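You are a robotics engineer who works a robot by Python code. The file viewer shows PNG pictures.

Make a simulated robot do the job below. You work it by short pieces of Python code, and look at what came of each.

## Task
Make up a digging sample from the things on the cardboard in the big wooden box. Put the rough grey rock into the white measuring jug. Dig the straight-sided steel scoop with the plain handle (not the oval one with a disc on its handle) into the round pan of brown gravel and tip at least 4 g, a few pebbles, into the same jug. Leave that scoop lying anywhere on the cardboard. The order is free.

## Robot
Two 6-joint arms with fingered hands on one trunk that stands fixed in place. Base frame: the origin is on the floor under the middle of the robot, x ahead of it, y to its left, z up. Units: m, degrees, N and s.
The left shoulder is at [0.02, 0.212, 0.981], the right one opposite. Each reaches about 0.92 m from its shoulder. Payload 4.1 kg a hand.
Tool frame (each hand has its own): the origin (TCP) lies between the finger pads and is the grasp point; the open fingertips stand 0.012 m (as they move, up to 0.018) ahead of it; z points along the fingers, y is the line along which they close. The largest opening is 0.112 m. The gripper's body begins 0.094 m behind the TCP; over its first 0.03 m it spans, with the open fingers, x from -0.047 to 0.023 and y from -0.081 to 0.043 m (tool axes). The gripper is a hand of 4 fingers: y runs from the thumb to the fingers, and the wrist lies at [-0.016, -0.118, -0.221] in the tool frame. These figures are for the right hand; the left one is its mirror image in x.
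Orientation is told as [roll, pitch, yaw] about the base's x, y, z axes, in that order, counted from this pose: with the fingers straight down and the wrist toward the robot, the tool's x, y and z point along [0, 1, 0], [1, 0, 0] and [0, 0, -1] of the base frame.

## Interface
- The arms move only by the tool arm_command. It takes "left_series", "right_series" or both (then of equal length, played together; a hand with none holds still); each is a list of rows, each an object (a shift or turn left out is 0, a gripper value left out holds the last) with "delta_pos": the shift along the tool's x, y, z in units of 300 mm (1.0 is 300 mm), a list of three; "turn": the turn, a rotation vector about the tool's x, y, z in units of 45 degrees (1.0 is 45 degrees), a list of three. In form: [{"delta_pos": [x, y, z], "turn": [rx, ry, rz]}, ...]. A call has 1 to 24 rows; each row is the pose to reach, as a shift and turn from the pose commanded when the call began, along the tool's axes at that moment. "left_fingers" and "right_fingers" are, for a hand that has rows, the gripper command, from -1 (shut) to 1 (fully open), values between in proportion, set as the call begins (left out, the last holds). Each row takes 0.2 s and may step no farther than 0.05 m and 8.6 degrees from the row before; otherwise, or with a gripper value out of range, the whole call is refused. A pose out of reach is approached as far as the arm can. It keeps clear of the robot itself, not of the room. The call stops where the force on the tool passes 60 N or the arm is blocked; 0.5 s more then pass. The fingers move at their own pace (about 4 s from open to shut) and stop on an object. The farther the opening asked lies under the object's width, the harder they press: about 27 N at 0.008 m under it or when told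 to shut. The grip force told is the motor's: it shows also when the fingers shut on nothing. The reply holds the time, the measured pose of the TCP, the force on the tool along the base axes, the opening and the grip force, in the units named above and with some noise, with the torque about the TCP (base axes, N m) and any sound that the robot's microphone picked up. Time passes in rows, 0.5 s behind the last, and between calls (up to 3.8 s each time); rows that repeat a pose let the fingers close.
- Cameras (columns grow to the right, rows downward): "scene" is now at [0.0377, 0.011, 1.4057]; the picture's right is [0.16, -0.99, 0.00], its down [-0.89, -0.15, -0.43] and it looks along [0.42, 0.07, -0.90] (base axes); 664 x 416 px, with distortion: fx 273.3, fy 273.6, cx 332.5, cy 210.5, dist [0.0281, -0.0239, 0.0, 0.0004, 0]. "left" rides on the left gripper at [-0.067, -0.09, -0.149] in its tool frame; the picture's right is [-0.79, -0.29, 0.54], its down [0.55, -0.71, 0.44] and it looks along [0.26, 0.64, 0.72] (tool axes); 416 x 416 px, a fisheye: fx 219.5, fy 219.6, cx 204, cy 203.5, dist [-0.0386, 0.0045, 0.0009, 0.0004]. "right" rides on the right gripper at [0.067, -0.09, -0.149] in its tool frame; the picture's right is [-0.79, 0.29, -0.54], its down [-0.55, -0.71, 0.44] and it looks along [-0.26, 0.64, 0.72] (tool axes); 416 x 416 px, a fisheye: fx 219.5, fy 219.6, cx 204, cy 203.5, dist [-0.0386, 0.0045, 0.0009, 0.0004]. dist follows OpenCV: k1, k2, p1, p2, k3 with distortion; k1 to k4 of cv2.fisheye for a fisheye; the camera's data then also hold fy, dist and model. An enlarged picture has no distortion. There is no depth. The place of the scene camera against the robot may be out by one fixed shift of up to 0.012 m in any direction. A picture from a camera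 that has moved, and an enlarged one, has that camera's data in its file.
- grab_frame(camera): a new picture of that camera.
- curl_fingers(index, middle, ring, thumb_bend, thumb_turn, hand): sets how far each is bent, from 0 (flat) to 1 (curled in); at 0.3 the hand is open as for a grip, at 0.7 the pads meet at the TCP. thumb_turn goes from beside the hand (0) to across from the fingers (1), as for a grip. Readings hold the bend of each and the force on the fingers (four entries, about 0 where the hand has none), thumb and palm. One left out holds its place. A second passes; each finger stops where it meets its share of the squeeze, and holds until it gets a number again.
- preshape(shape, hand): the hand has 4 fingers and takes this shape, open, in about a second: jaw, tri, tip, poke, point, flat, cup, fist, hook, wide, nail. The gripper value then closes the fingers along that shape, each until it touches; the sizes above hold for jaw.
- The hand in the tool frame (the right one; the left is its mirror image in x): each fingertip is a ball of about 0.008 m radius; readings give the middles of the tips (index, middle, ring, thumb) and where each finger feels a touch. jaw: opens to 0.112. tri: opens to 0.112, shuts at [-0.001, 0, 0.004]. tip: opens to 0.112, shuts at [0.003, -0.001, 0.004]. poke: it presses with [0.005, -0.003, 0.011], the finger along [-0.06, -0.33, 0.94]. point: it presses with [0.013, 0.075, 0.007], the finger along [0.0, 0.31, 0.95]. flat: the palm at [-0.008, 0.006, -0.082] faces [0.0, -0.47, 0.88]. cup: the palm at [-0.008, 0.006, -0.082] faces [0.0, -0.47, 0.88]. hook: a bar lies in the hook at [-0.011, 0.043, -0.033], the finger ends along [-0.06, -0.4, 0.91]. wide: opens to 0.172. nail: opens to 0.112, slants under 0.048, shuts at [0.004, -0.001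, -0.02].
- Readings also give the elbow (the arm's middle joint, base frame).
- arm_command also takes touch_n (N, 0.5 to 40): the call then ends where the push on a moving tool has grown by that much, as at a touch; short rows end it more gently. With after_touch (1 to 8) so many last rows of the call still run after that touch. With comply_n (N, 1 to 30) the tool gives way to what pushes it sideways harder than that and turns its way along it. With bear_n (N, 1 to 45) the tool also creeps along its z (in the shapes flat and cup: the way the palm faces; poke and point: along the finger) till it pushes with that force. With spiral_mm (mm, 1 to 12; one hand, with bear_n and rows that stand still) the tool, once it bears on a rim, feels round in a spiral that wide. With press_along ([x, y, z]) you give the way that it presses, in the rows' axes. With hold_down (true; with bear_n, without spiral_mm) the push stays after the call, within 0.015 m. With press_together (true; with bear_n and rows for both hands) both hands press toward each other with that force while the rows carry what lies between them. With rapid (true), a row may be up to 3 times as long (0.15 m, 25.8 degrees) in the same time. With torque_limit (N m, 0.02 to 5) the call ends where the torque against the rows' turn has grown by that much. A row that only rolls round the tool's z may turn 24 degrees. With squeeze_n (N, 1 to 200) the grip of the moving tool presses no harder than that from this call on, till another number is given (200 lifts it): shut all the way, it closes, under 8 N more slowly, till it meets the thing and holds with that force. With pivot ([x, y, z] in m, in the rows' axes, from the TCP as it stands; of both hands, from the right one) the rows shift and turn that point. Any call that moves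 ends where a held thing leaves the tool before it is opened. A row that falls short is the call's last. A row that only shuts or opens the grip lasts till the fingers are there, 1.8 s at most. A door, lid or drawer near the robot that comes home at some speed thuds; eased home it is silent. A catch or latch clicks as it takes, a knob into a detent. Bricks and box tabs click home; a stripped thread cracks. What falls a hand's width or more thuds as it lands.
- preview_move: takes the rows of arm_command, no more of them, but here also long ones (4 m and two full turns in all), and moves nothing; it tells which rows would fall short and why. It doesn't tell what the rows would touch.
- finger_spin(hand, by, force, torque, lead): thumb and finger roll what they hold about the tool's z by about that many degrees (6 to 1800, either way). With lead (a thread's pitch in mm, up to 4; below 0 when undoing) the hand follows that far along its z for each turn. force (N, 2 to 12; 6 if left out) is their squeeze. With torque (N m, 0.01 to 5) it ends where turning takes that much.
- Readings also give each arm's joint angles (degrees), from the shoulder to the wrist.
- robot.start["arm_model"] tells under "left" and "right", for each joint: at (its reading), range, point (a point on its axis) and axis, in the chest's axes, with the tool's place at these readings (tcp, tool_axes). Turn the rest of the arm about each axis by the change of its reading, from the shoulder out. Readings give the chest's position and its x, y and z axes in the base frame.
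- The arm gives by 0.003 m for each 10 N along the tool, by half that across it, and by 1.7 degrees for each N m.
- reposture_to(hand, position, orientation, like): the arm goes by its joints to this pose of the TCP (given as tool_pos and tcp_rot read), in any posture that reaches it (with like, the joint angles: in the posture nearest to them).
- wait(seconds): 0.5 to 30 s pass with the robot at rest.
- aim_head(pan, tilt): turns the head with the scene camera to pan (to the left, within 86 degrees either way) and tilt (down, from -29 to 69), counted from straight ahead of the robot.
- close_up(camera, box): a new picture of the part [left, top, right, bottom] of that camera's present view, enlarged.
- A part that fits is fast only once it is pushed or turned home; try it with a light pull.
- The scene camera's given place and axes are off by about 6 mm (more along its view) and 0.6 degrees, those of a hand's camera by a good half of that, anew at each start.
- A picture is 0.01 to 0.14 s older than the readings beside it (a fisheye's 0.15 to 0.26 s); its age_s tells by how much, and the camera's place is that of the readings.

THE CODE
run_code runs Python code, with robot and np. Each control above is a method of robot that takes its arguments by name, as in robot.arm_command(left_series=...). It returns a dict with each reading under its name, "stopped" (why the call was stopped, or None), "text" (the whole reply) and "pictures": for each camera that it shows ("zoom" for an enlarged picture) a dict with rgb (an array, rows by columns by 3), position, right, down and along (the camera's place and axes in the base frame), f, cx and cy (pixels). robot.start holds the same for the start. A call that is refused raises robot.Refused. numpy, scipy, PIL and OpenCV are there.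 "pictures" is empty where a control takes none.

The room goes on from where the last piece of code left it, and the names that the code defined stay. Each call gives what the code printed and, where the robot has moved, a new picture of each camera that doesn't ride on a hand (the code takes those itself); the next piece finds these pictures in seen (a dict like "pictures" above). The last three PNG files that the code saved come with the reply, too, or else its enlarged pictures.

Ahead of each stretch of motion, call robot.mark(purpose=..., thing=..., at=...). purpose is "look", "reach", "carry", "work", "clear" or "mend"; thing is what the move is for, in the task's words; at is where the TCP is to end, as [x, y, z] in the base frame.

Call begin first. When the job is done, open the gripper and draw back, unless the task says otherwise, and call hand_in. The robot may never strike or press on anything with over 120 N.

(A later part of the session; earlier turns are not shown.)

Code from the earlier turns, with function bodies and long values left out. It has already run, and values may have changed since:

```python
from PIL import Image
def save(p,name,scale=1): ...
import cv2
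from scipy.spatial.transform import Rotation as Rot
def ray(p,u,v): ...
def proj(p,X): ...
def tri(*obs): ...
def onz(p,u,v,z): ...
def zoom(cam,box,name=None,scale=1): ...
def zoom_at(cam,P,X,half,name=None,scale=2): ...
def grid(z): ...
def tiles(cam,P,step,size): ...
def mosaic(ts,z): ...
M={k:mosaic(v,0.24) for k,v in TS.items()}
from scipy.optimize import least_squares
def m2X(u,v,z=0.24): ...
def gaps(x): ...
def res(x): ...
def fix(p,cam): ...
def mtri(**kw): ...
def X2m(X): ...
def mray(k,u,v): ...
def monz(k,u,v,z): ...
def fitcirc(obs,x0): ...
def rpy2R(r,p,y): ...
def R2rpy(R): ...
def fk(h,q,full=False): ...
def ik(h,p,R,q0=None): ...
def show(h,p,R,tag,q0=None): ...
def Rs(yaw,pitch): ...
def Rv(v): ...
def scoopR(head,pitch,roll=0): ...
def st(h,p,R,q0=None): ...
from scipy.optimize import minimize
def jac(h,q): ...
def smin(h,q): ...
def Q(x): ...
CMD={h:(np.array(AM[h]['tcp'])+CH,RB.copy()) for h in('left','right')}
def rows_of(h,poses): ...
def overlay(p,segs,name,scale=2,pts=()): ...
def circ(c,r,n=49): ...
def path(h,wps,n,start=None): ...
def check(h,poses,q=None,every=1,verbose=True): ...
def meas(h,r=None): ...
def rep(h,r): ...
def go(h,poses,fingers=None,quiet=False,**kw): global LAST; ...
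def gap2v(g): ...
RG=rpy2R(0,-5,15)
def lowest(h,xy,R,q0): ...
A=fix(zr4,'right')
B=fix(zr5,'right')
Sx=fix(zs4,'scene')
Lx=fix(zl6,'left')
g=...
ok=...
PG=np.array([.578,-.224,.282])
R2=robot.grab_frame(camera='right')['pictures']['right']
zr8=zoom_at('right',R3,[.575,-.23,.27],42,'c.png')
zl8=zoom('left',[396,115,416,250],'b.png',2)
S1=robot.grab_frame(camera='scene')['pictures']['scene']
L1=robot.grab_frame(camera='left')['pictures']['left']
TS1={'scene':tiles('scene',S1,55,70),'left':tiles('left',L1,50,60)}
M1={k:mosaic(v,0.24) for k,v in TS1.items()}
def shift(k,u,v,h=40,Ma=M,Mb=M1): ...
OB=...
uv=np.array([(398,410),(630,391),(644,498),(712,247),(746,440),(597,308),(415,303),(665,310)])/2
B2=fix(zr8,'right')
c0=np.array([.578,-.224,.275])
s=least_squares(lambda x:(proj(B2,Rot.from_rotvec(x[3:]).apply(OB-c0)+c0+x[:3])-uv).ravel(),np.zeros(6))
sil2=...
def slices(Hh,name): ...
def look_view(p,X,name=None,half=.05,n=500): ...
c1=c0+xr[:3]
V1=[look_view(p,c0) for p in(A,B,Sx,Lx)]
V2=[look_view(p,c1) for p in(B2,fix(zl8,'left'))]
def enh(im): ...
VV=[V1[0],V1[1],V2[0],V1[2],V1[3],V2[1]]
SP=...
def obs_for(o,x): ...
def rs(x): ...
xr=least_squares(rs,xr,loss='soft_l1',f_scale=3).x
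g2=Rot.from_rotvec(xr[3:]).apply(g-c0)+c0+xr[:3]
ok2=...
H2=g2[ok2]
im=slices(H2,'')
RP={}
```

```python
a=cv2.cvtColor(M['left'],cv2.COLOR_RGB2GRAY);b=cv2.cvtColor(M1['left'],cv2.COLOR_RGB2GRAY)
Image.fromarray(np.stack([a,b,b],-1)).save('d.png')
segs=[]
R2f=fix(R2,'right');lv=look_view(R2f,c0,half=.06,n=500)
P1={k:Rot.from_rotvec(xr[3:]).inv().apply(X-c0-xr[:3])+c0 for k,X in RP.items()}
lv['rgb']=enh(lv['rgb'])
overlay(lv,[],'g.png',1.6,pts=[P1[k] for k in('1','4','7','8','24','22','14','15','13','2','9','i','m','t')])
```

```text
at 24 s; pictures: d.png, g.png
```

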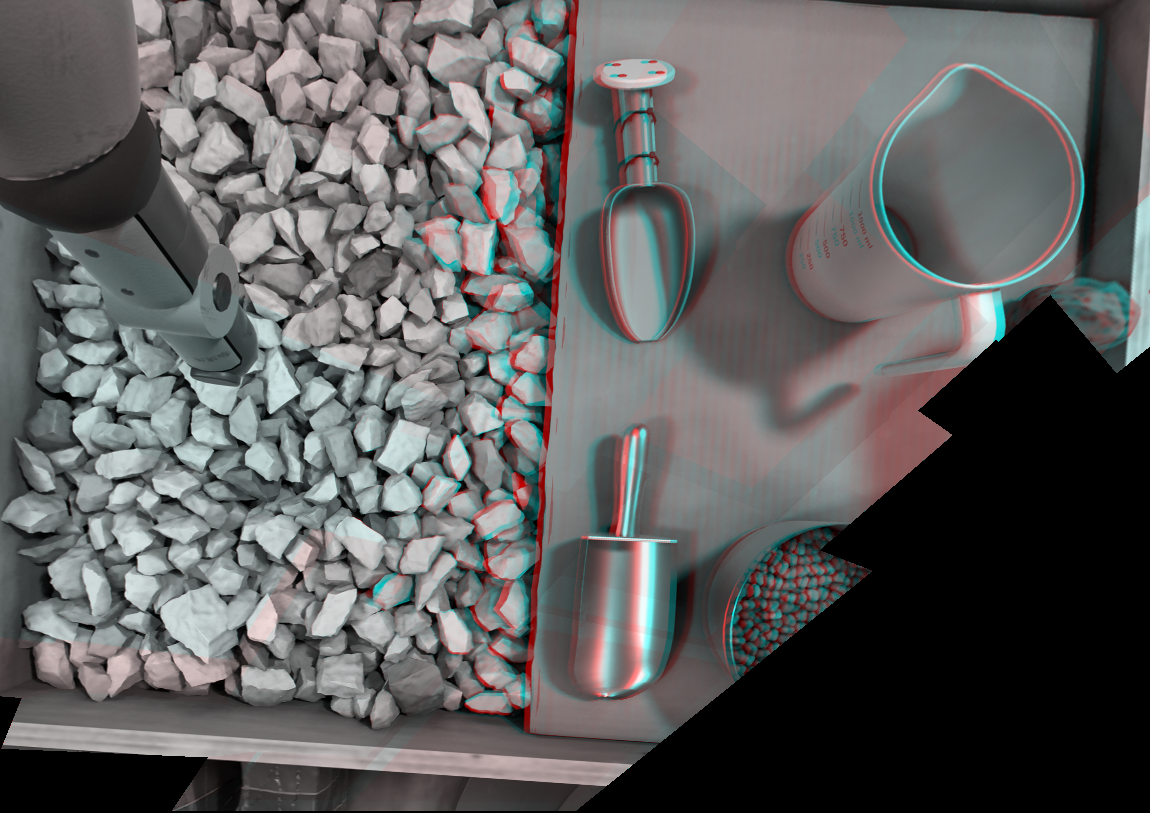

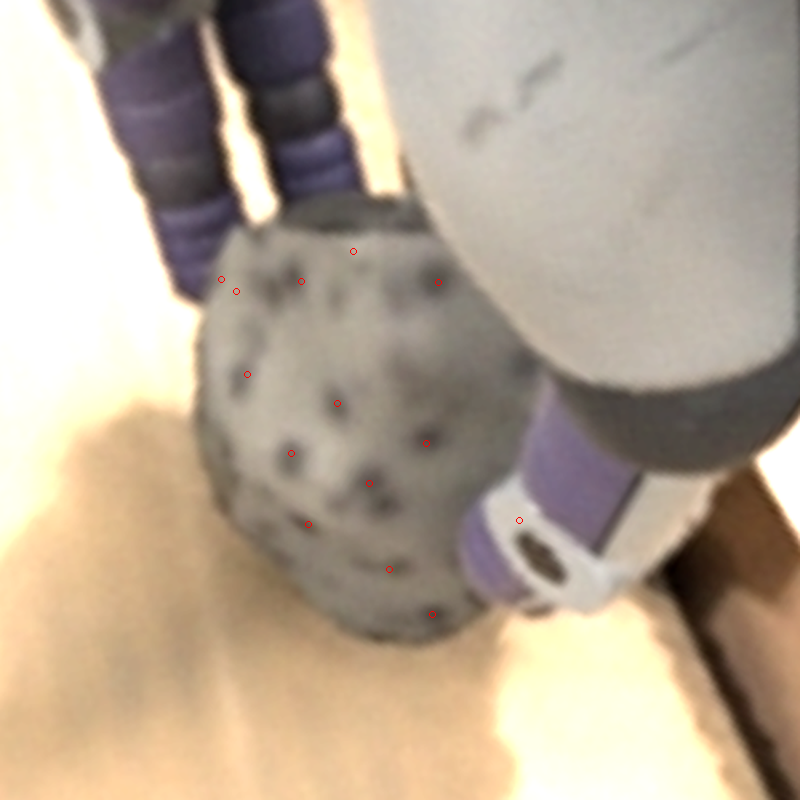

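```python
rng=np.random.default_rng(0);out=[]
for tilt in(10,25):
  for q5 in(-140,-80,-20,40,100,150):
    for q6 in(-20,20):
      x0=[21,117,35,q5,q6,np.clip(-40-q5,-170,170)]
      cons=[{'type':'eq','fun':lambda x:(fk('right',Q(x))[0][:2]-[.582,-.236])*1000},{'type':'ineq','fun':lambda x:(-fk('right',Q(x))[1][2,2]-np.cos(np.radians(tilt)))*1000}]
      s=minimize(lambda x:fk('right',Q(x))[0][2]*1000,x0,constraints=cons,bounds=[(-60,90),(0,118),(2,140),(-164,164),(-115,115),(-172,172)],method='SLSQP')
      if s.success: out.append((tilt,round(s.fun),tuple(np.round(s.x).astype(int)),tuple(np.round(R2rpy(fk('right',Q(s.x))[1])).astype(int))))
for o in sorted(set(out)): print(o[0],o[1],np.array(o[2]),np.array(o[3]))
for x in(.582,.56,.55,.54,.53):
    print(x,[round(lowest('right',[x,-.236],rpy2R(ro,pt,19),[19,117,40,-14,-18,-26])[0][5],3) for ro,pt in((-3,-5),(-3,0),(-3,4))])
print(fk('right',[21.3,117.4,0,39.7,-27.3,-19.1,-14.4])[0])
```

```text
10 281 [ 23 118  38 -40 -16 -21] [-10  -3  31]
10 282 [  28  118   38 -153   20  152] [  8   5 -31]
10 287 [  32  118   28  153   10 -172] [ 10   0 -16]
25 277 [ 23 118  39 -54 -15 -41] [-24   6  59]
25 277 [ 23 118  39 -54 -15 -40] [-24   6  59]
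25 279 [  27  118   40 -137   20  170] [ 19  16 -59]
25 286 [  33  118   31  164   13 -172] [ 15   2 -25]
25 288 [  25  118   21   90    8 -169] [-25   3  41]
0.582 [np.float64(0.283), np.float64(0.285), np.float64(0.29)]
0.56 [np.float64(0.271), np.float64(0.271), np.float64(0.275)]
0.55 [np.float64(0.266), np.float64(0.265), np.float64(0.268)]
0.54 [np.float64(0.261), np.float64(0.26), np.float64(0.262)]
0.53 [np.float64(0.256), np.float64(0.255), np.float64(0.257)]
[ 0.5781 -0.2239  0.2827]
at 24 s; pictures: none, as the robot has not moved
```

```python
RG2=rpy2R(-3,-4,19);PG2=np.array([.5822,-.2355,.2822])
p0,R_0=CMD['right']
n=15;ps=[]
for i in range(1,n+1):
    t=i/n;a=min(1,t/.6);a=a*a*(3-2*a);b=t**1.7;b=b*b*(3-2*b)
    p=p0+(PG2-p0)*[a*.5+b*.5,a,b];ps.append((p,Rot.from_rotvec(Rot.from_matrix(RG2@R_0.T).as_rotvec()*a).as_matrix()@R_0))
print([round(float(p[2]),3) for p,_ in ps])
pv=robot.preview_move(right_series=rows_of('right',ps));print(pv['text'])
assert 'fall short' not in pv['text']
robot.mark(purpose='mend',thing='rough grey rock',at=PG2.tolist())
r=go('right',ps,fingers=gap2v(.08),quiet=True)
print(r['stopped'],r['right_force'],r['right_finger forces'],r['right_finger_gap'])
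R4=robot.grab_frame(camera='right')['pictures']['right']
if not r['stopped'] and max(r['right_finger forces'])<1:
    r=go('right',[CMD['right']]*2,fingers=-1,squeeze_n=12)
R5=robot.grab_frame(camera='right')['pictures']['right']
Image.fromarray(np.hstack([look_view(fix(p,'right'),c1,half=.07,n=600)['rgb'] for p in(R4,R5)])).save('g.png')
```

```text
[0.37, 0.369, 0.369, 0.367, 0.364, 0.36, 0.354, 0.346, 0.336, 0.326, 0.314, 0.303, 0.293, 0.285, 0.282]
every row is in reach
right fingertips at the last pose, as now bent (base frame): [[0.587, -0.226, 0.277], [0.59, -0.244, 0.278], [0.597, -0.261, 0.283], [0.578, -0.236, 0.278]]
err mm [ 0.1  1.  -0.5] deg 0.1
None [-0.5, -0.4, 0.8] [0.0, 0.0, 0.0, 0.0, 0.0, 0.1] 0.0797
stopped None t 33.7
  right_tool_pos [0.5826, -0.2344, 0.2822]
  right_tcp_rot [-3.0, -4.1, 18.9]
  right_force [0.0, -0.2, 0.9]
  right_mean force [-0.12, -0.02, 0.19]
  right_wrist_torque [0.03, 0.02, 0.01]
  right_finger_gap 0.0465
  right_gripper_force 12.1
  right_shape jaw
  right_bend [0.53, 0.53, 0.58, 0.54, 1.0]
  right_finger forces [5.2, 4.7, 0.1, 0.1, 10.3, 0.0]
  right_fingertips [[0.0089, 0.0307, 0.0043], [-0.0108, 0.0321, 0.0044], [-0.0305, 0.0257, -0.0004], [0.0004, -0.0328, 0.0035]]
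  right_touch [[0.0077, 0.0253, 0.0056], [-0.0109, 0.0262, 0.0054], None, [0.0005, -0.0268, 0.0058]]
  right_joint angles [21.8, 118.0, 0.0, 37.1, -30.9, -16.6, -16.0]
  right joints allow a turn about the tool's z of [0.0, 0.0]
err mm [0.4 1.1 0. ] deg 0.1
at 34 s; pictures: scene, g.png
```

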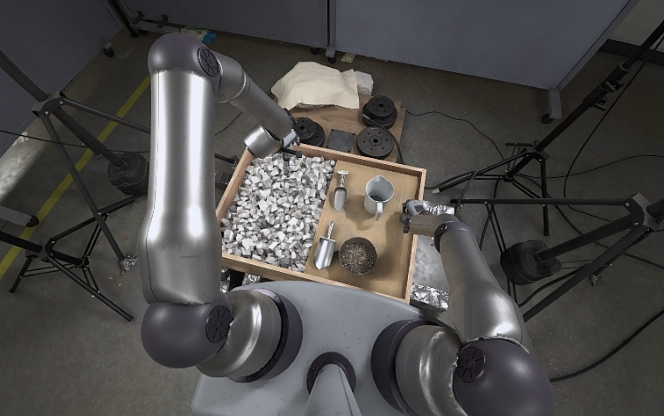

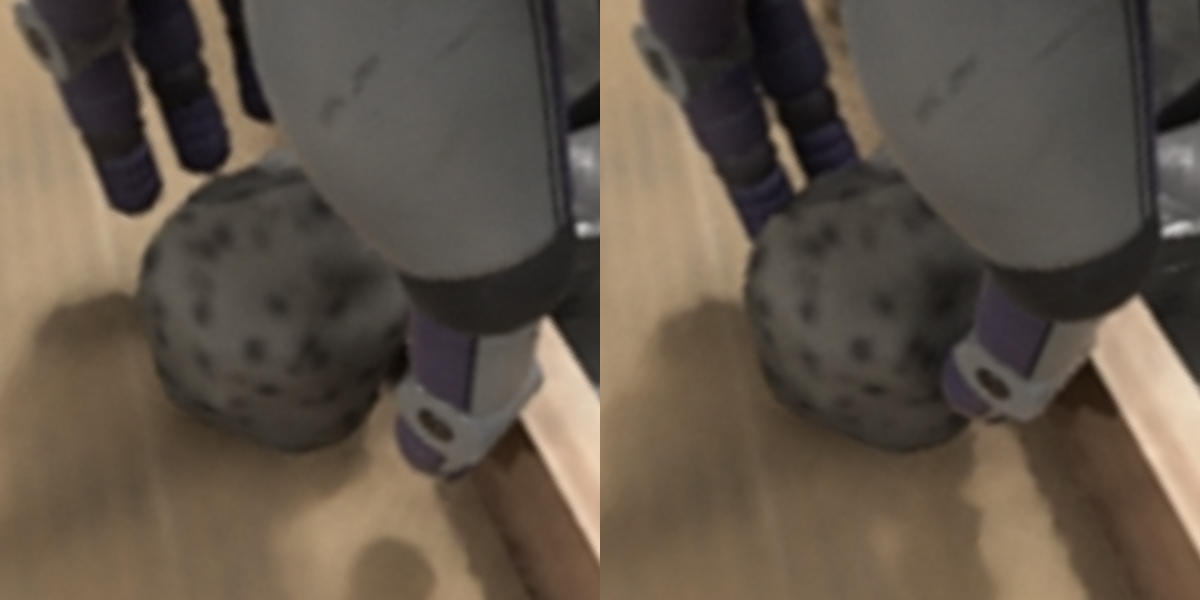

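```python
robot.mark(purpose='carry',thing='rough grey rock',at=[.635,-.086,.35])
ps=path('right',[(PG2+[-.008,.002,.016],RG2)],6)
r=go('right',ps,squeeze_n=20)
R6=robot.grab_frame(camera='right')['pictures']['right']
Image.fromarray(np.hstack([look_view(fix(p,'right'),c,half=.07,n=600)['rgb'] for p,c in((R5,c1),(R6,c1+[-.008,.002,.016]))])).save('g.png')
```

```text
stopped None t 35.4
  right_tool_pos [0.574, -0.233, 0.298]
  right_tcp_rot [-3.1, -4.1, 18.8]
  right_force [-0.1, 1.1, -1.3]
  right_wrist_torque [-0.04, -0.02, 0.01]
  right_finger_gap 0.0437
  right_gripper_force 20.0
  right_shape jaw
  right_bend [0.54, 0.53, 0.59, 0.55, 1.0]
  right_finger forces [9.0, 7.5, 0.0, 0.0, 17.0, 0.1]
  right_fingertips [[0.0093, 0.03, 0.0042], [-0.0109, 0.0307, 0.0043], [-0.0299, 0.0231, 0.0004], [0.0004, -0.0328, 0.0035]]
  right_touch [[0.0078, 0.025, 0.0062], [-0.0115, 0.0258, 0.007], None, [-0.0004, -0.0269, 0.005]]
  right_joint angles [20.8, 112.0, 0.0, 48.4, -21.9, -21.2, -24.4]
  right joints allow a turn about the tool's z of [50.0, -10.0]
err mm [-0.2  0.5 -0.2] deg 0.3
at 36 s; pictures: scene, g.png
```

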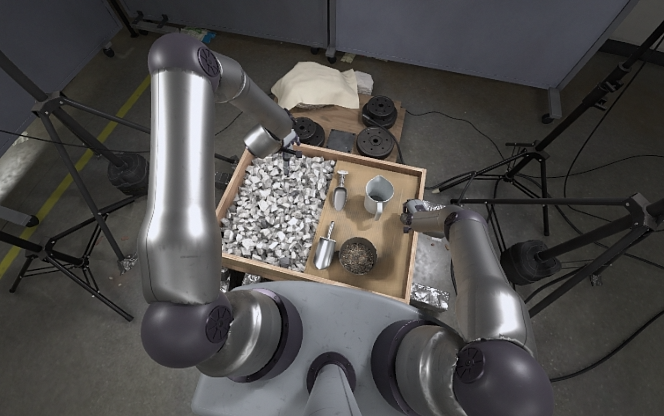

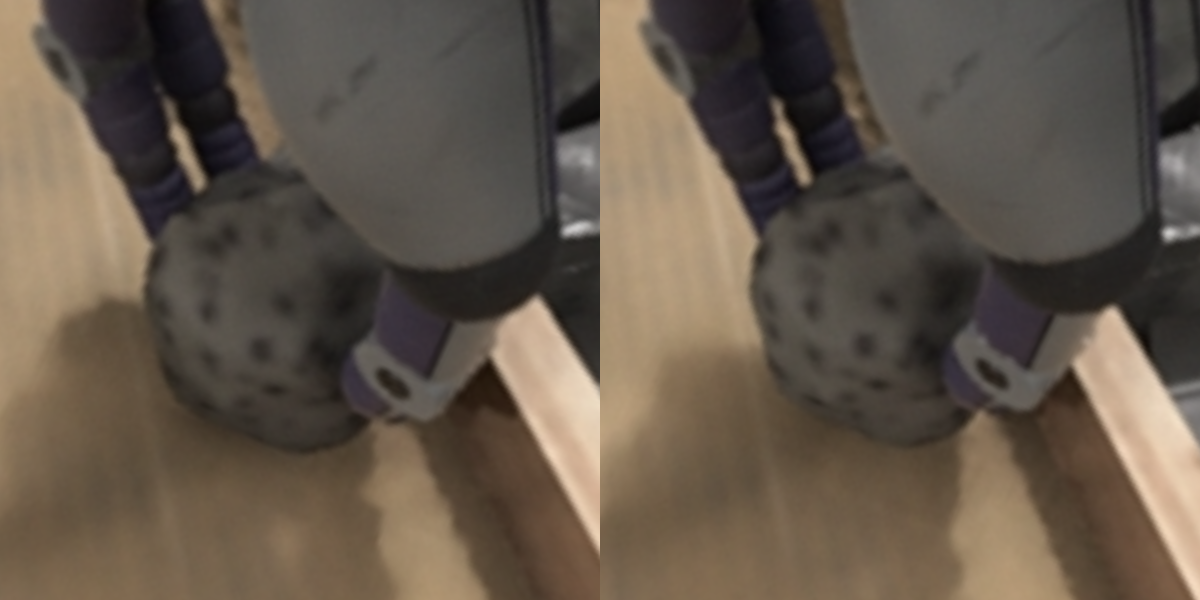

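```python
gg=robot.grab_frame(camera='right');R7=gg['pictures']['right'];print([k for k in gg])
def gshift(a,b,box,m=10):
    l,t,r_,bt=box;a=cv2.resize(cv2.cvtColor(a['rgb'].astype(np.uint8),cv2.COLOR_RGB2GRAY),None,fx=4,fy=4,interpolation=cv2.INTER_CUBIC);b=cv2.resize(cv2.cvtColor(b['rgb'].astype(np.uint8),cv2.COLOR_RGB2GRAY),None,fx=4,fy=4,interpolation=cv2.INTER_CUBIC)
    rr=cv2.matchTemplate(b[4*(t-m):4*(bt+m),4*(l-m):4*(r_+m)],a[4*t:4*bt,4*l:4*r_],cv2.TM_CCOEFF_NORMED);j,i=np.unravel_index(rr.argmax(),rr.shape);return i/4-m,j/4-m,float(rr.max())
sh=gshift(R6,R7,(168,232,205,270));print(sh,gshift(R5,R6,(168,232,205,270)))
JUG=np.array([.6378,-.0868,.3836])
RJ=rpy2R(-3,-5,32)
if abs(sh[0])<=.5 and abs(sh[1])<=.5 and sh[2]>.85:
    ps=path('right',[([.574,-.228,.37],RG2),([.585,-.198,.455],rpy2R(-3,-4,22)),([.622,-.115,.468],rpy2R(-3,-5,29)),([.634,-.086,.44],RJ)],17)
    r=go('right',ps)
    R3=robot.grab_frame(camera='right')['pictures']['right'];overlay(fix(R3,'right'),[circ(JUG,.0596)],'r.png',2)
    zl7=zoom('left',[380,80,416,230]);lv=look_view(fix(zl7,'left'),JUG+[0,0,.04],half=.12,n=800);overlay(lv,[circ(JUG,.0596)],'b.png',1)
    zs7=zoom('scene',[335,150,431,210]);overlay(fix(zs7,'scene'),[circ(JUG,.0596)],'a.png',1.5)
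else: save(R7,'r.png',2)
```

```text
['stopped', 'text', 'taken', 'pictures']
(np.float64(0.0), np.float64(0.0), 0.9968417286872864) (np.float64(-0.5), np.float64(0.5), 0.9714305400848389)
stopped None t 43.3
  right_tool_pos [0.6346, -0.0852, 0.4383]
  right_tcp_rot [-3.1, -4.8, 32.0]
  right_force [-0.1, 0.2, -2.7]
  right_wrist_torque [0.0, 0.0, 0.0]
  right_finger_gap 0.0437
  right_gripper_force 19.9
  right_shape jaw
  right_bend [0.54, 0.53, 0.59, 0.55, 1.0]
  right_finger forces [8.9, 7.8, 0.0, 0.0, 16.9, 0.0]
  right_fingertips [[0.0093, 0.03, 0.0042], [-0.0109, 0.0307, 0.0043], [-0.0299, 0.0231, 0.0004], [0.0004, -0.0328, 0.0035]]
  right_touch [[0.0078, 0.0248, 0.0061], [-0.0112, 0.0258, 0.0069], None, [-0.0005, -0.027, 0.0046]]
  right_joint angles [0.5, 96.5, 0.0, 64.4, -9.0, -17.2, -30.6]
  right joints allow a turn about the tool's z of [90.0, -10.0]
err mm [ 0.6  0.8 -1.7] deg 0.2
at 45 s; pictures: scene, r.png, b.png, a.png
```

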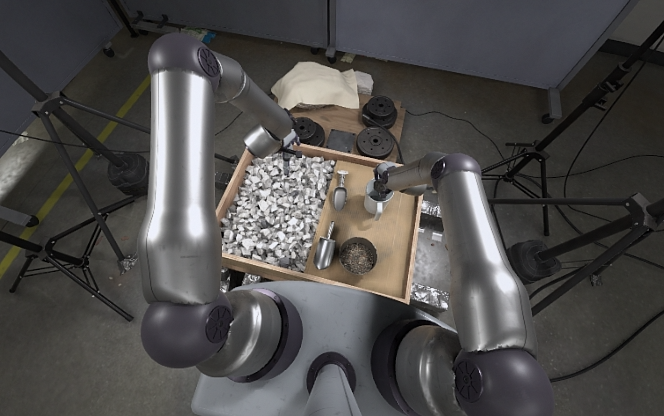

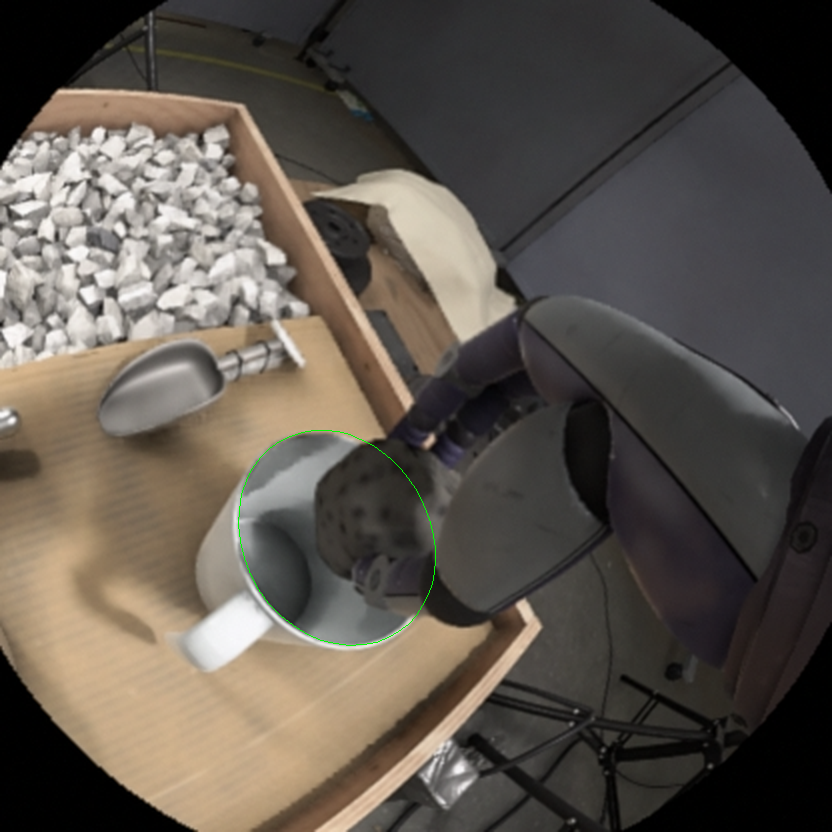

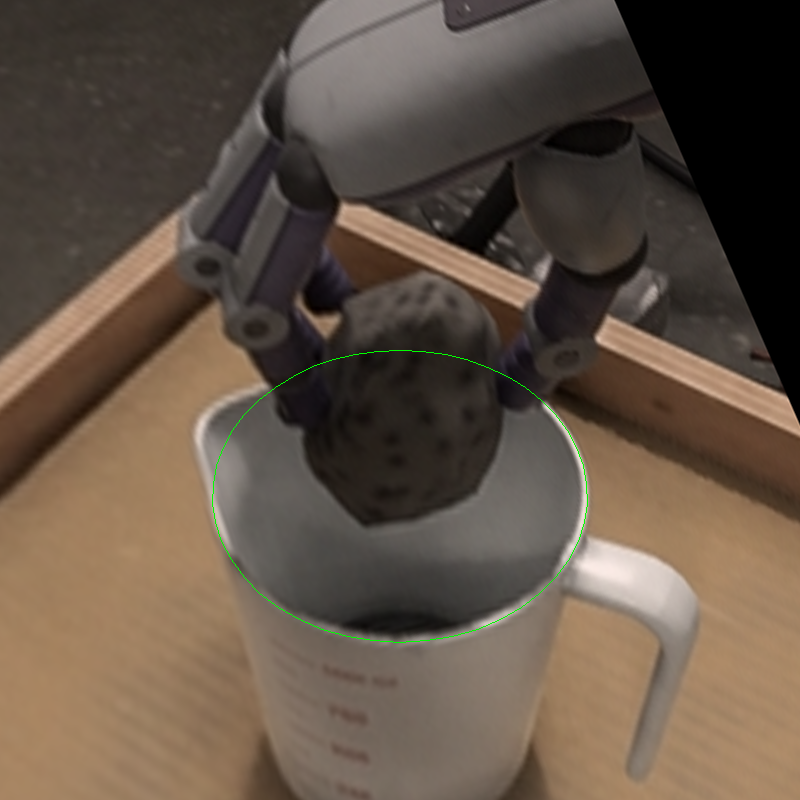

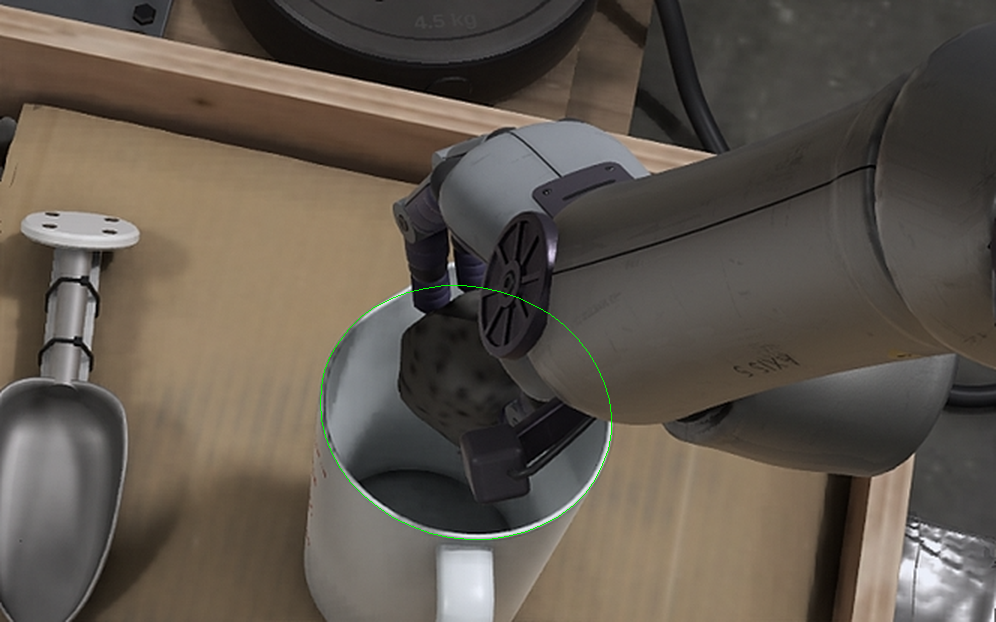

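```python
mp,mR=meas('right')
def ontool(p,u,v,x,mp=mp,mR=mR):
    o,d=ray(p,u,v);o=mR.T@(o-mp);d=mR.T@d;return o+d*(x-o[0])/d[0]
for n,u,v,x in(('midPIPc',208,265,-.003),('midPIPo',178,258,-.011),('idxPIPc',257,327,.021),('idxPIPo',226,315,.013),('thIPc',567,358,.009),('thIPo',597,350,0),('thbase',648,255,0),('thtip o',535,405,0),('thenar',632,125,0),('ringPIP',320,290,-.024),('midMCP',282,55,-.011)):
    print(n,ontool(lv,u,v,x))
Sx7=fix(zs7,'scene');R3f=fix(R3,'right')
for n,o in(('idxPIP',[(lv,257,327),(Sx7,403/1.5,221/1.5),(R3f,447/2,361/2)]),('thIP',[(lv,567,358),(Sx7,513/1.5,421/1.5),(R3f,374/2,582/2)])):
    X,e=tri(*o);print(n,mR.T@(X-mp),e)
```

```text
midPIPc [-0.003   0.0574 -0.0391]
midPIPo [-0.011   0.0661 -0.0332]
idxPIPc [ 0.021   0.0435 -0.0415]
idxPIPo [ 0.013   0.0519 -0.0369]
thIPc [ 0.009  -0.0431 -0.0197]
thIPo [ 0.     -0.0539 -0.0133]
thbase [ 0.     -0.0605 -0.0526]
thtip o [ 0.     -0.0398  0.0126]
thenar [ 0.     -0.047  -0.0973]
ringPIP [-0.024   0.0258 -0.0086]
midMCP [-0.011   0.0393 -0.1047]
idxPIP [ 0.0194  0.044  -0.0388] [0.8, 1.1, 1.1]
thIP [ 0.0101 -0.043  -0.0207] [0.2, 2.7, 2.8]
at 45 s; pictures: none, as the robot has not moved
```

```python
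RJ2=rpy2R(-2,-5,24);PJ=np.array([.638,-.0835,.357])
ps=path('right',[([.638,-.0835,.38],RJ2)],6)
ps2=[(np.array([.638,-.0835,z]),RJ2) for z in np.linspace(.38,.357,6)[1:]]
pv=robot.preview_move(right_series=rows_of('right',ps+ps2));print(pv['text']);check('right',ps+ps2,every=3)
assert 'fall short' not in pv['text']
robot.mark(purpose='carry',thing='rough grey rock',at=PJ.tolist())
r=go('right',ps,quiet=True);print(r['stopped'],r['right_force'])
if not r['stopped']: r=go('right',ps2,touch_n=3)
R8=robot.grab_frame(camera='right')['pictures']['right'];overlay(fix(R8,'right'),[circ(JUG,.0596)],'r.png',2)
zl7=zoom('left',[372,105,416,230]);lv=look_view(fix(zl7,'left'),JUG+[0,0,.0],half=.11,n=800);overlay(lv,[circ(JUG,.0596)],'b.png',1)
```

```text
every row is in reach
right fingertips at the last pose, as now bent (base frame): [[0.663, -0.062, 0.355], [0.672, -0.08, 0.354], [0.672, -0.101, 0.359], [0.609, -0.096, 0.35]]
0 [ 0.634 -0.086  0.436] [-3. -5. 31.] [  1.  97.  64.  -9. -17. -30.] e0.0 dq1 s-0.044 step 0.004 0.6
3 [ 0.637 -0.084  0.396] [-2. -5. 26.] [  1. 105.  51.  -2. -14. -33.] e0.0 dq5 s-0.033 step 0.014 1.9
6 [ 0.638 -0.084  0.375] [-2. -5. 24.] [  1. 110.  43.   2. -11. -35.] e0.0 dq2 s-0.024 step 0.005 0.0
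9 [ 0.638 -0.084  0.362] [-2. -5. 24.] [  2. 113.  37.   1.  -9. -34.] e0.0 dq2 s-0.019 step 0.005 0.0
10 [ 0.638 -0.084  0.357] [-2. -5. 24.] [  2. 115.  34.  -0.  -7. -34.] e0.0 dq2 s-0.017 step 0.005 0.0
err mm [ 0.9  1.1 -0.6] deg 0.1
None [-0.3, -0.2, -2.4]
stopped None t 51.5
  right_tool_pos [0.6375, -0.0833, 0.3545]
  right_tcp_rot [-2.0, -4.8, 24.0]
  right_force [0.0, 0.2, -1.3]
  right_wrist_torque [-0.01, 0.0, -0.01]
  right_finger_gap 0.044
  right_gripper_force 19.7
  right_shape jaw
  right_bend [0.54, 0.53, 0.59, 0.55, 1.0]
  right_finger forces [8.5, 8.8, 0.1, 0.0, 17.9, 0.0]
  right_fingertips [[0.0093, 0.03, 0.0042], [-0.0109, 0.0307, 0.0043], [-0.0299, 0.0231, 0.0004], [0.0004, -0.0328, 0.0035]]
  right_touch [[0.0076, 0.025, 0.0056], [-0.0104, 0.0252, 0.0064], None, [-0.0004, -0.0283, 0.0044]]
  right_joint angles [2.1, 115.0, 0.0, 33.6, 0.8, -6.9, -34.5]
  right joints allow a turn about the tool's z of [0.0, 0.0]
err mm [-0.5  0.2 -2.5] deg 0.2
at 52 s; pictures: scene, r.png, b.png
```

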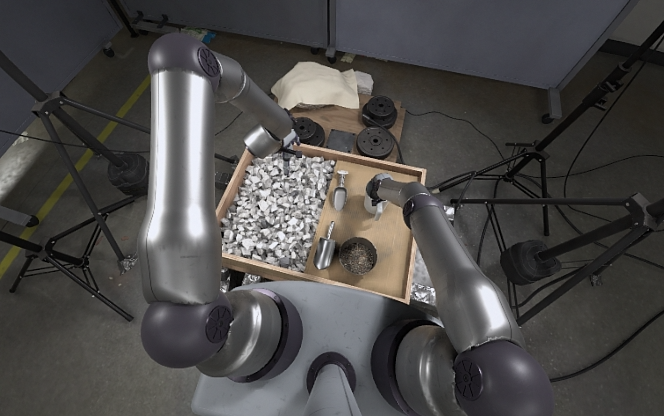

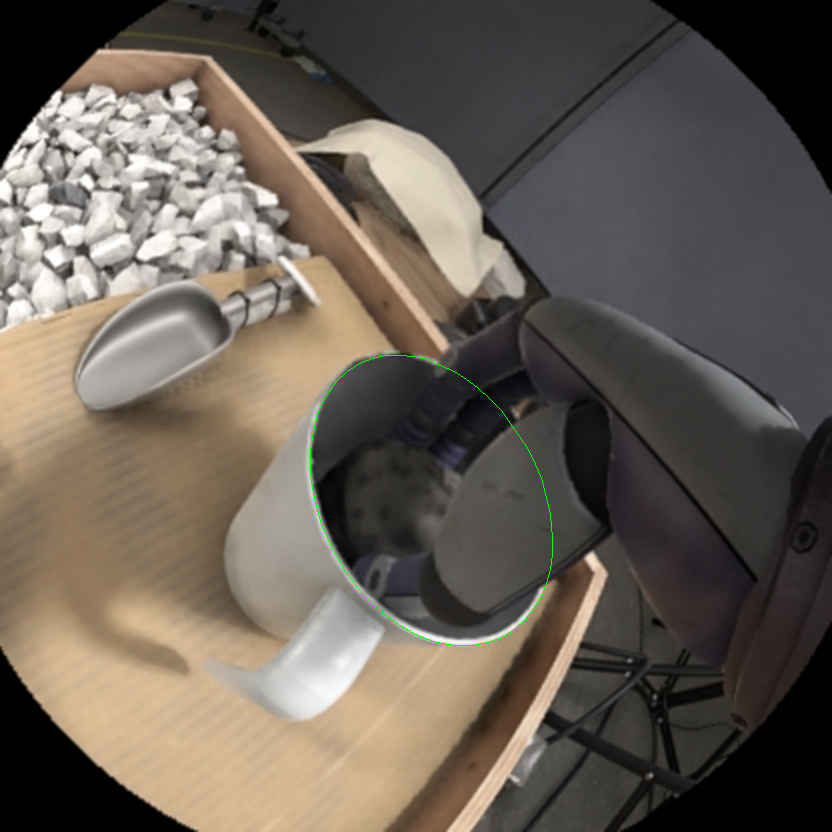

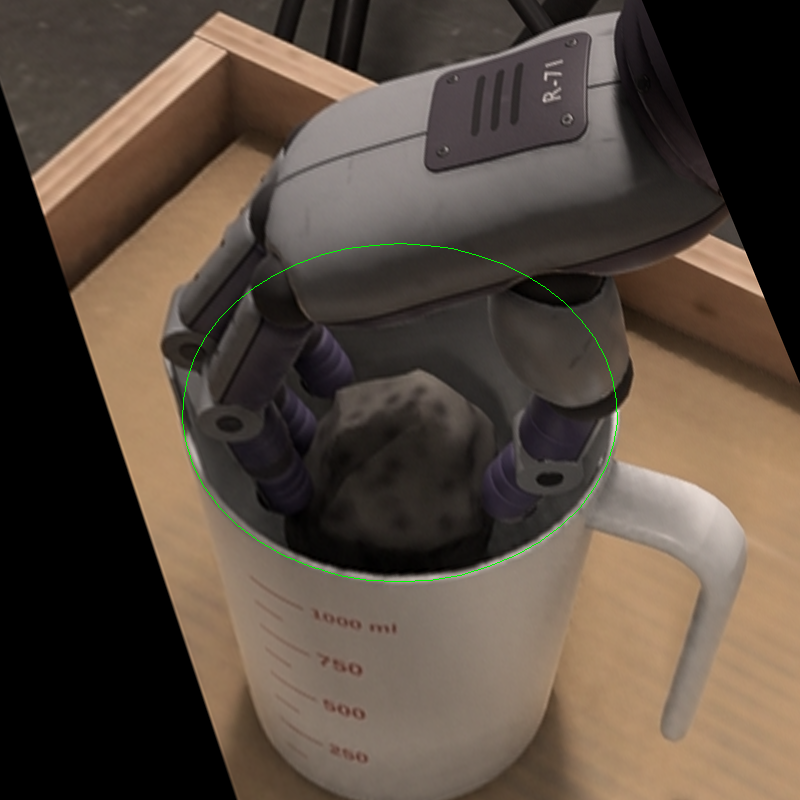

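```python
robot.mark(purpose='clear',thing='rough grey rock',at=[.638,-.0835,.36])
r=go('right',[(PJ+[0,0,dz],RJ2) for dz in(.001,.002,.003)],fingers=gap2v(.056))
R8=robot.grab_frame(camera='right')['pictures']['right'];overlay(fix(R8,'right'),[circ(JUG,.0596)],'r.png',2)
zl7=zoom('left',[372,105,416,230]);lv=look_view(fix(zl7,'left'),JUG+[0,0,.0],half=.11,n=800);overlay(lv,[circ(JUG,.0596)],'b.png',1)
```

```text
stopped None t 53.1
  right_tool_pos [0.6381, -0.0835, 0.3587]
  right_tcp_rot [-2.0, -5.0, 23.9]
  right_force [-0.7, -0.1, 0.1]
  right_wrist_torque [0.02, -0.06, 0.0]
  right_finger_gap 0.0561
  right_gripper_force 0.0
  right_shape jaw
  right_bend [0.5, 0.49, 0.5, 0.5, 1.0]
  right_finger forces [0.3, 0.6, 0.0, 0.0, 0.0, 0.0]
  right_fingertips [[0.0088, 0.035, 0.0038], [-0.011, 0.0372, 0.0037], [-0.0319, 0.0366, -0.0006], [0.0004, -0.0369, 0.0035]]
  right_touch [None, [-0.009, 0.0608, -0.0197], None, None]
  right_joint angles [1.9, 114.6, 0.0, 33.8, 1.5, -6.9, -35.0]
  right joints allow a turn about the tool's z of [0.0, 0.0]
err mm [ 0.1  0.  -1.3] deg 0.1
at 54 s; pictures: scene, r.png, b.png
```

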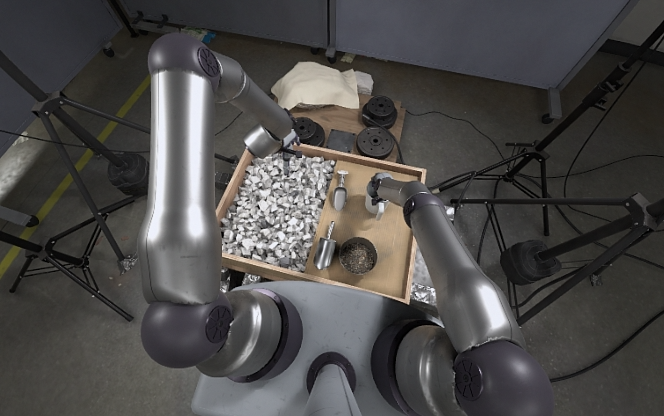

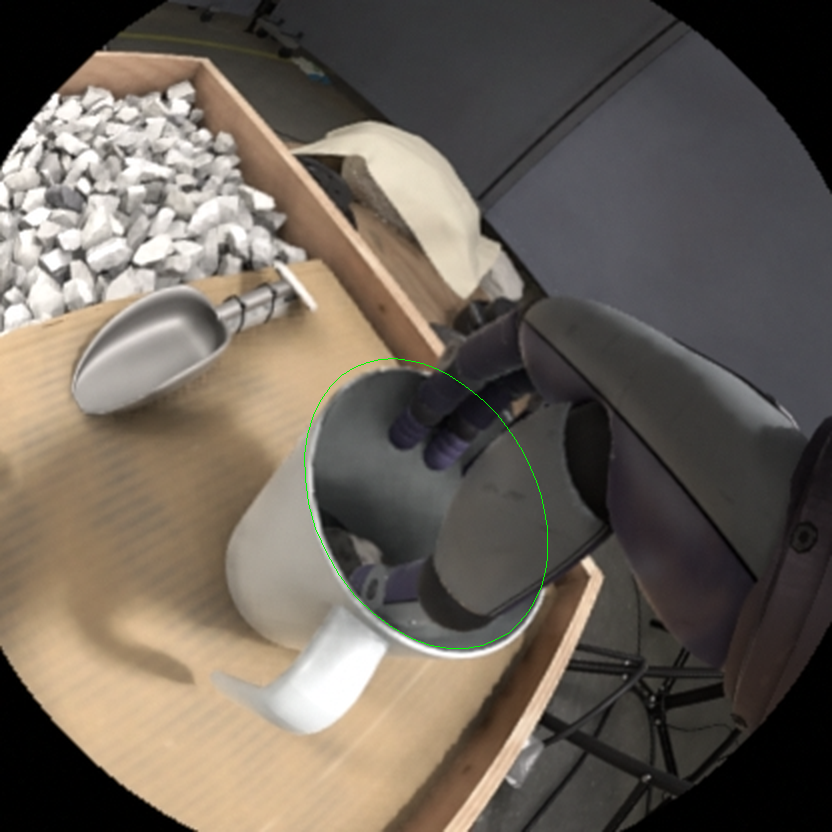

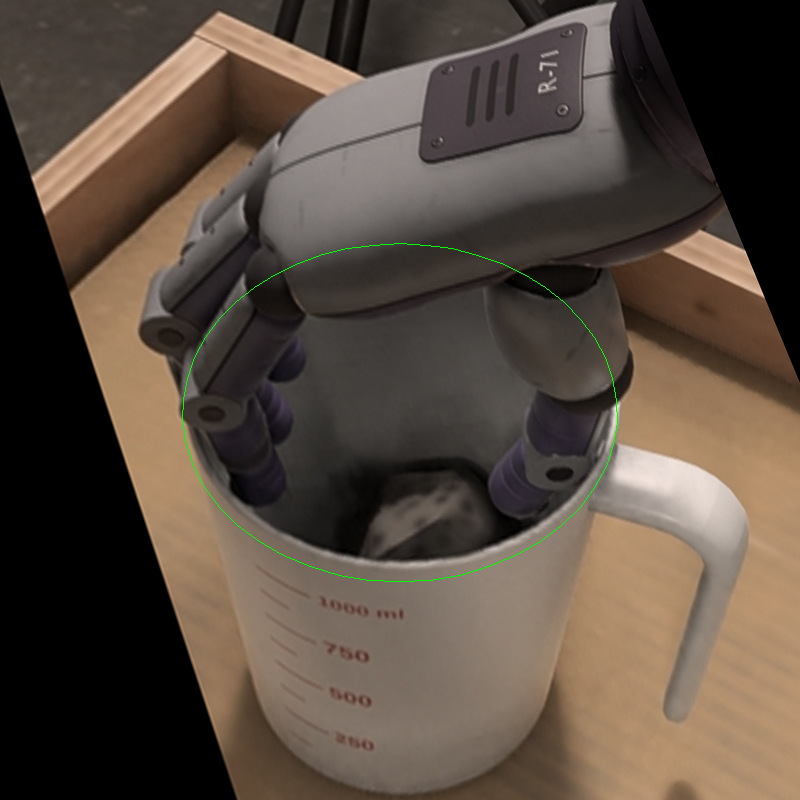

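```python
print(r['text'][-300:])
RPK=rpy2R(0,-5,45);PPK=np.array([.53,-.36,.52])
up=[(np.array([.638,-.0835,z]),RJ2) for z in(.363,.368,.376,.388,.404,.424)]
rest=path('right',[([.632,-.10,.47],RJ2),([.59,-.21,.51],rpy2R(-1,-5,33)),(PPK,RPK)],15,start=up[-1])[2:]
ps=up+rest
check('right',ps,every=2)
pv=robot.preview_move(right_series=rows_of('right',ps));print(pv['text'])
assert 'fall short' not in pv['text']
robot.mark(purpose='clear',thing='white measuring jug',at=PPK.tolist())
r=go('right',ps)
R9=robot.grab_frame(camera='right')['pictures']['right'];save(R9,'r.png',2)
PAN=np.array([.3582,-.039,.3184])
zs9=zoom('scene',[295,165,445,285]);overlay(fix(zs9,'scene'),[circ(JUG,.0596),circ(PAN,.0775)],'a.png',2)
```

```text
-, -]
right_joint angles: [1.9, 114.6, 0.0, 33.8, 1.5, -6.9, -35.0]
right_elbow: [0.3441, -0.1587, 0.804]
right joints allow a turn about the tool's z of: [0.0, 0.0]
chest position: [0.0002, -0.0003, 0.9812]
chest axes: [[1.0, 0.0, 0.0], [0.0, 1.0, 0.0], [0.0, 0.0, 1.0]]
head pan, tilt: [9.3, 64.8]
0 [ 0.638 -0.084  0.363] [-2. -5. 24.] [  2. 113.  37.   1.  -9. -34.] e0.0 dq4 s-0.019 step 0.003 0.0
2 [ 0.638 -0.084  0.376] [-2. -5. 24.] [  1. 110.  43.   2. -11. -35.] e0.0 dq3 s-0.024 step 0.008 0.0
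4 [ 0.638 -0.084  0.404] [-2. -5. 24.] [  0. 104.  52.   5. -14. -37.] e0.0 dq5 s-0.031 step 0.016 0.0
6 [ 0.634 -0.095  0.461] [-2. -5. 24.] [ -1.  93.  68.   5. -19. -37.] e0.0 dq11 s-0.042 step 0.039 0.0
8 [ 0.622 -0.127  0.488] [-2. -5. 26.] [  2.  86.  79.  -3. -23. -32.] e0.0 dq6 s-0.055 step 0.026 1.4
10 [ 0.598 -0.19   0.507] [-1. -5. 31.] [ 11.  79.  90. -23. -25. -25.] e0.0 dq11 s-0.060 step 0.036 3.2
12 [ 0.574 -0.251  0.514] [-1. -5. 36.] [ 20.  74.  95. -42. -25. -18.] e0.0 dq10 s-0.052 step 0.032 2.4
14 [ 0.552 -0.305  0.518] [-0. -5. 41.] [ 28.  71.  97. -63. -25.  -9.] e0.0 dq10 s-0.042 step 0.028 2.1
16 [ 0.536 -0.345  0.52 ] [-0. -5. 44.] [ 35.  70.  95. -81. -25.   1.] e0.0 dq8 s-0.037 step 0.019 1.4
18 [ 0.53 -0.36  0.52] [-0. -5. 45.] [ 37.  70.  94. -89. -26.   5.] e0.0 dq2 s-0.035 step 0.004 0.3
every row is in reach
right fingertips at the last pose, as now bent (base frame): [[0.549, -0.328, 0.518], [0.564, -0.341, 0.518], [0.578, -0.356, 0.522], [0.504, -0.385, 0.513]]
stopped None t 61.7
  right_tool_pos [0.5309, -0.3599, 0.5189]
  right_tcp_rot [-0.1, -5.0, 45.0]
  right_force [0.2, -0.4, 0.2]
  right_wrist_torque [0.02, 0.0, 0.0]
  right_finger_gap 0.0559
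  right_gripper_force 0.1
  right_shape jaw
  right_bend [0.5, 0.5, 0.5, 0.5, 1.0]
  right_finger forces [0.0, 0.1, 0.1, 0.1, 0.0, 0.0]
  right_fingertips [[0.0088, 0.035, 0.0038], [-0.0111, 0.036, 0.0043], [-0.0319, 0.0366, -0.0006], [0.0004, -0.0369, 0.0035]]
  right_joint angles [37.4, 69.9, 0.0, 93.9, -88.5, -26.0, 4.6]
  right joints allow a turn about the tool's z of [0.0, 0.0]
err mm [ 0.9  0.1 -1.1] deg 0.1
at 62 s; pictures: scene, r.png, a.png
```

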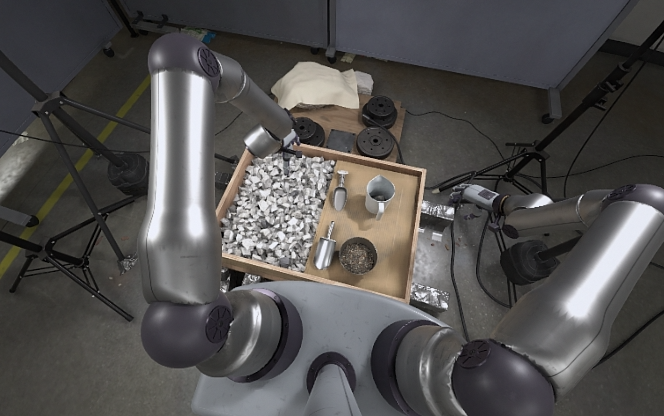

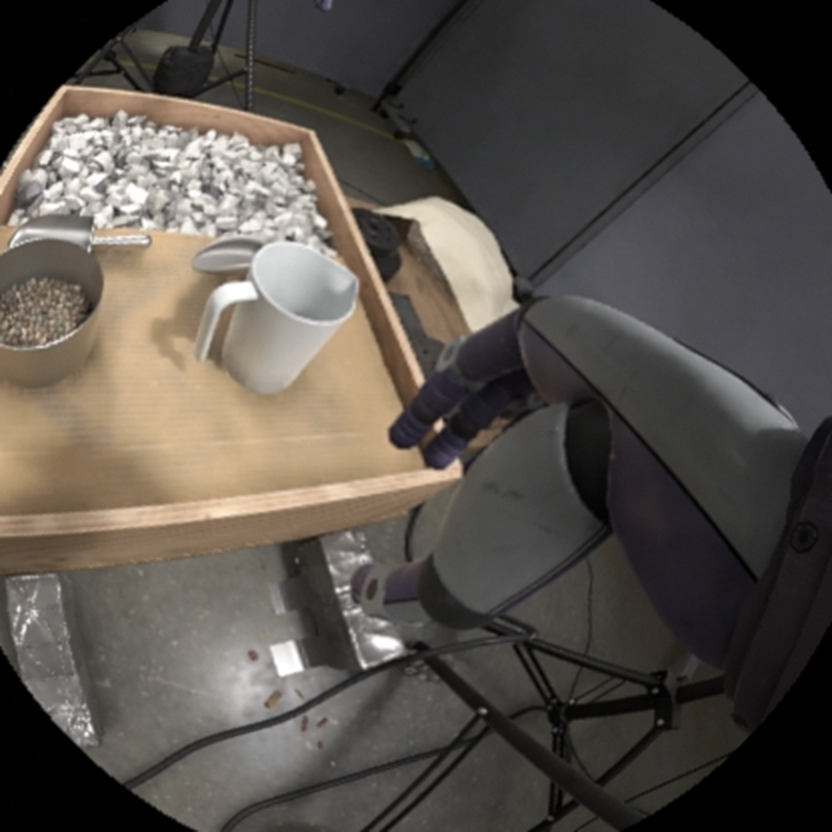

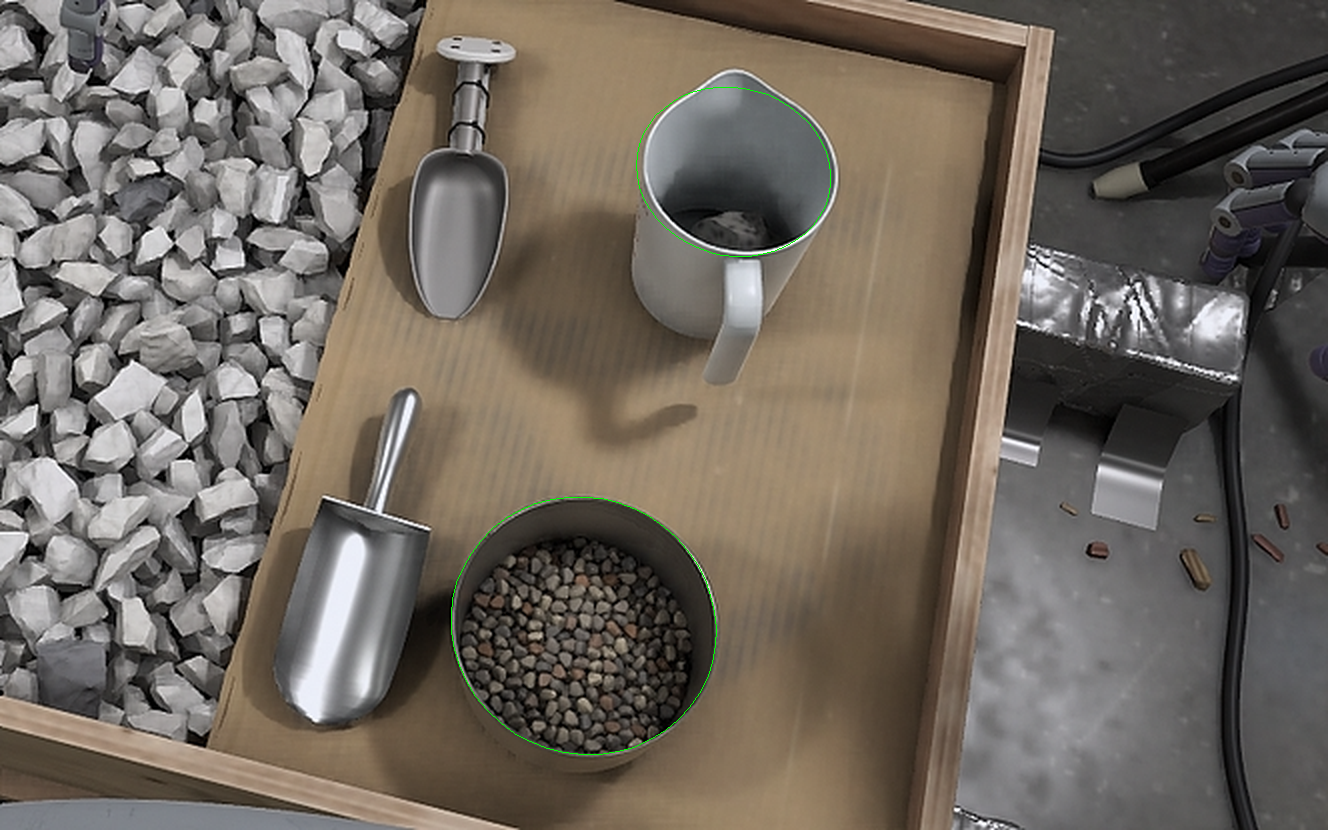

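```python
JUG=np.array([.6385,-.0903,.3836])
SC=np.array([.41,.097,.26])
zr10=fix(zoom('right',[0,80,85,160]),'right');zl10=fix(zoom('left',[345,262,416,368]),'left');zs10=fix(zoom('scene',[285,217,375,273]),'scene')
zl11=fix(zoom('left',[352,265,406,322]),'left');zr11=fix(zoom('right',[30,95,82,145]),'right')
W1=look_view(zr10,SC,half=.13,n=1000);W2=look_view(zs10,SC,half=.13,n=1000);W3=look_view(zl10,SC,half=.14,n=1000)
Image.fromarray(W1['rgb'][300:700]).save('a.png');Image.fromarray(np.hstack([W2['rgb'][:,200:800],W3['rgb']])).save('b.png')
W4=look_view(zr11,[.46,.095,.26],half=.06,n=800);W5=look_view(zl11,[.46,.095,.26],half=.06,n=800)
Image.fromarray(np.hstack([W4['rgb'],W5['rgb']])).save('c.png')
```

```text
at 66 s; pictures: a.png, b.png, c.png
```

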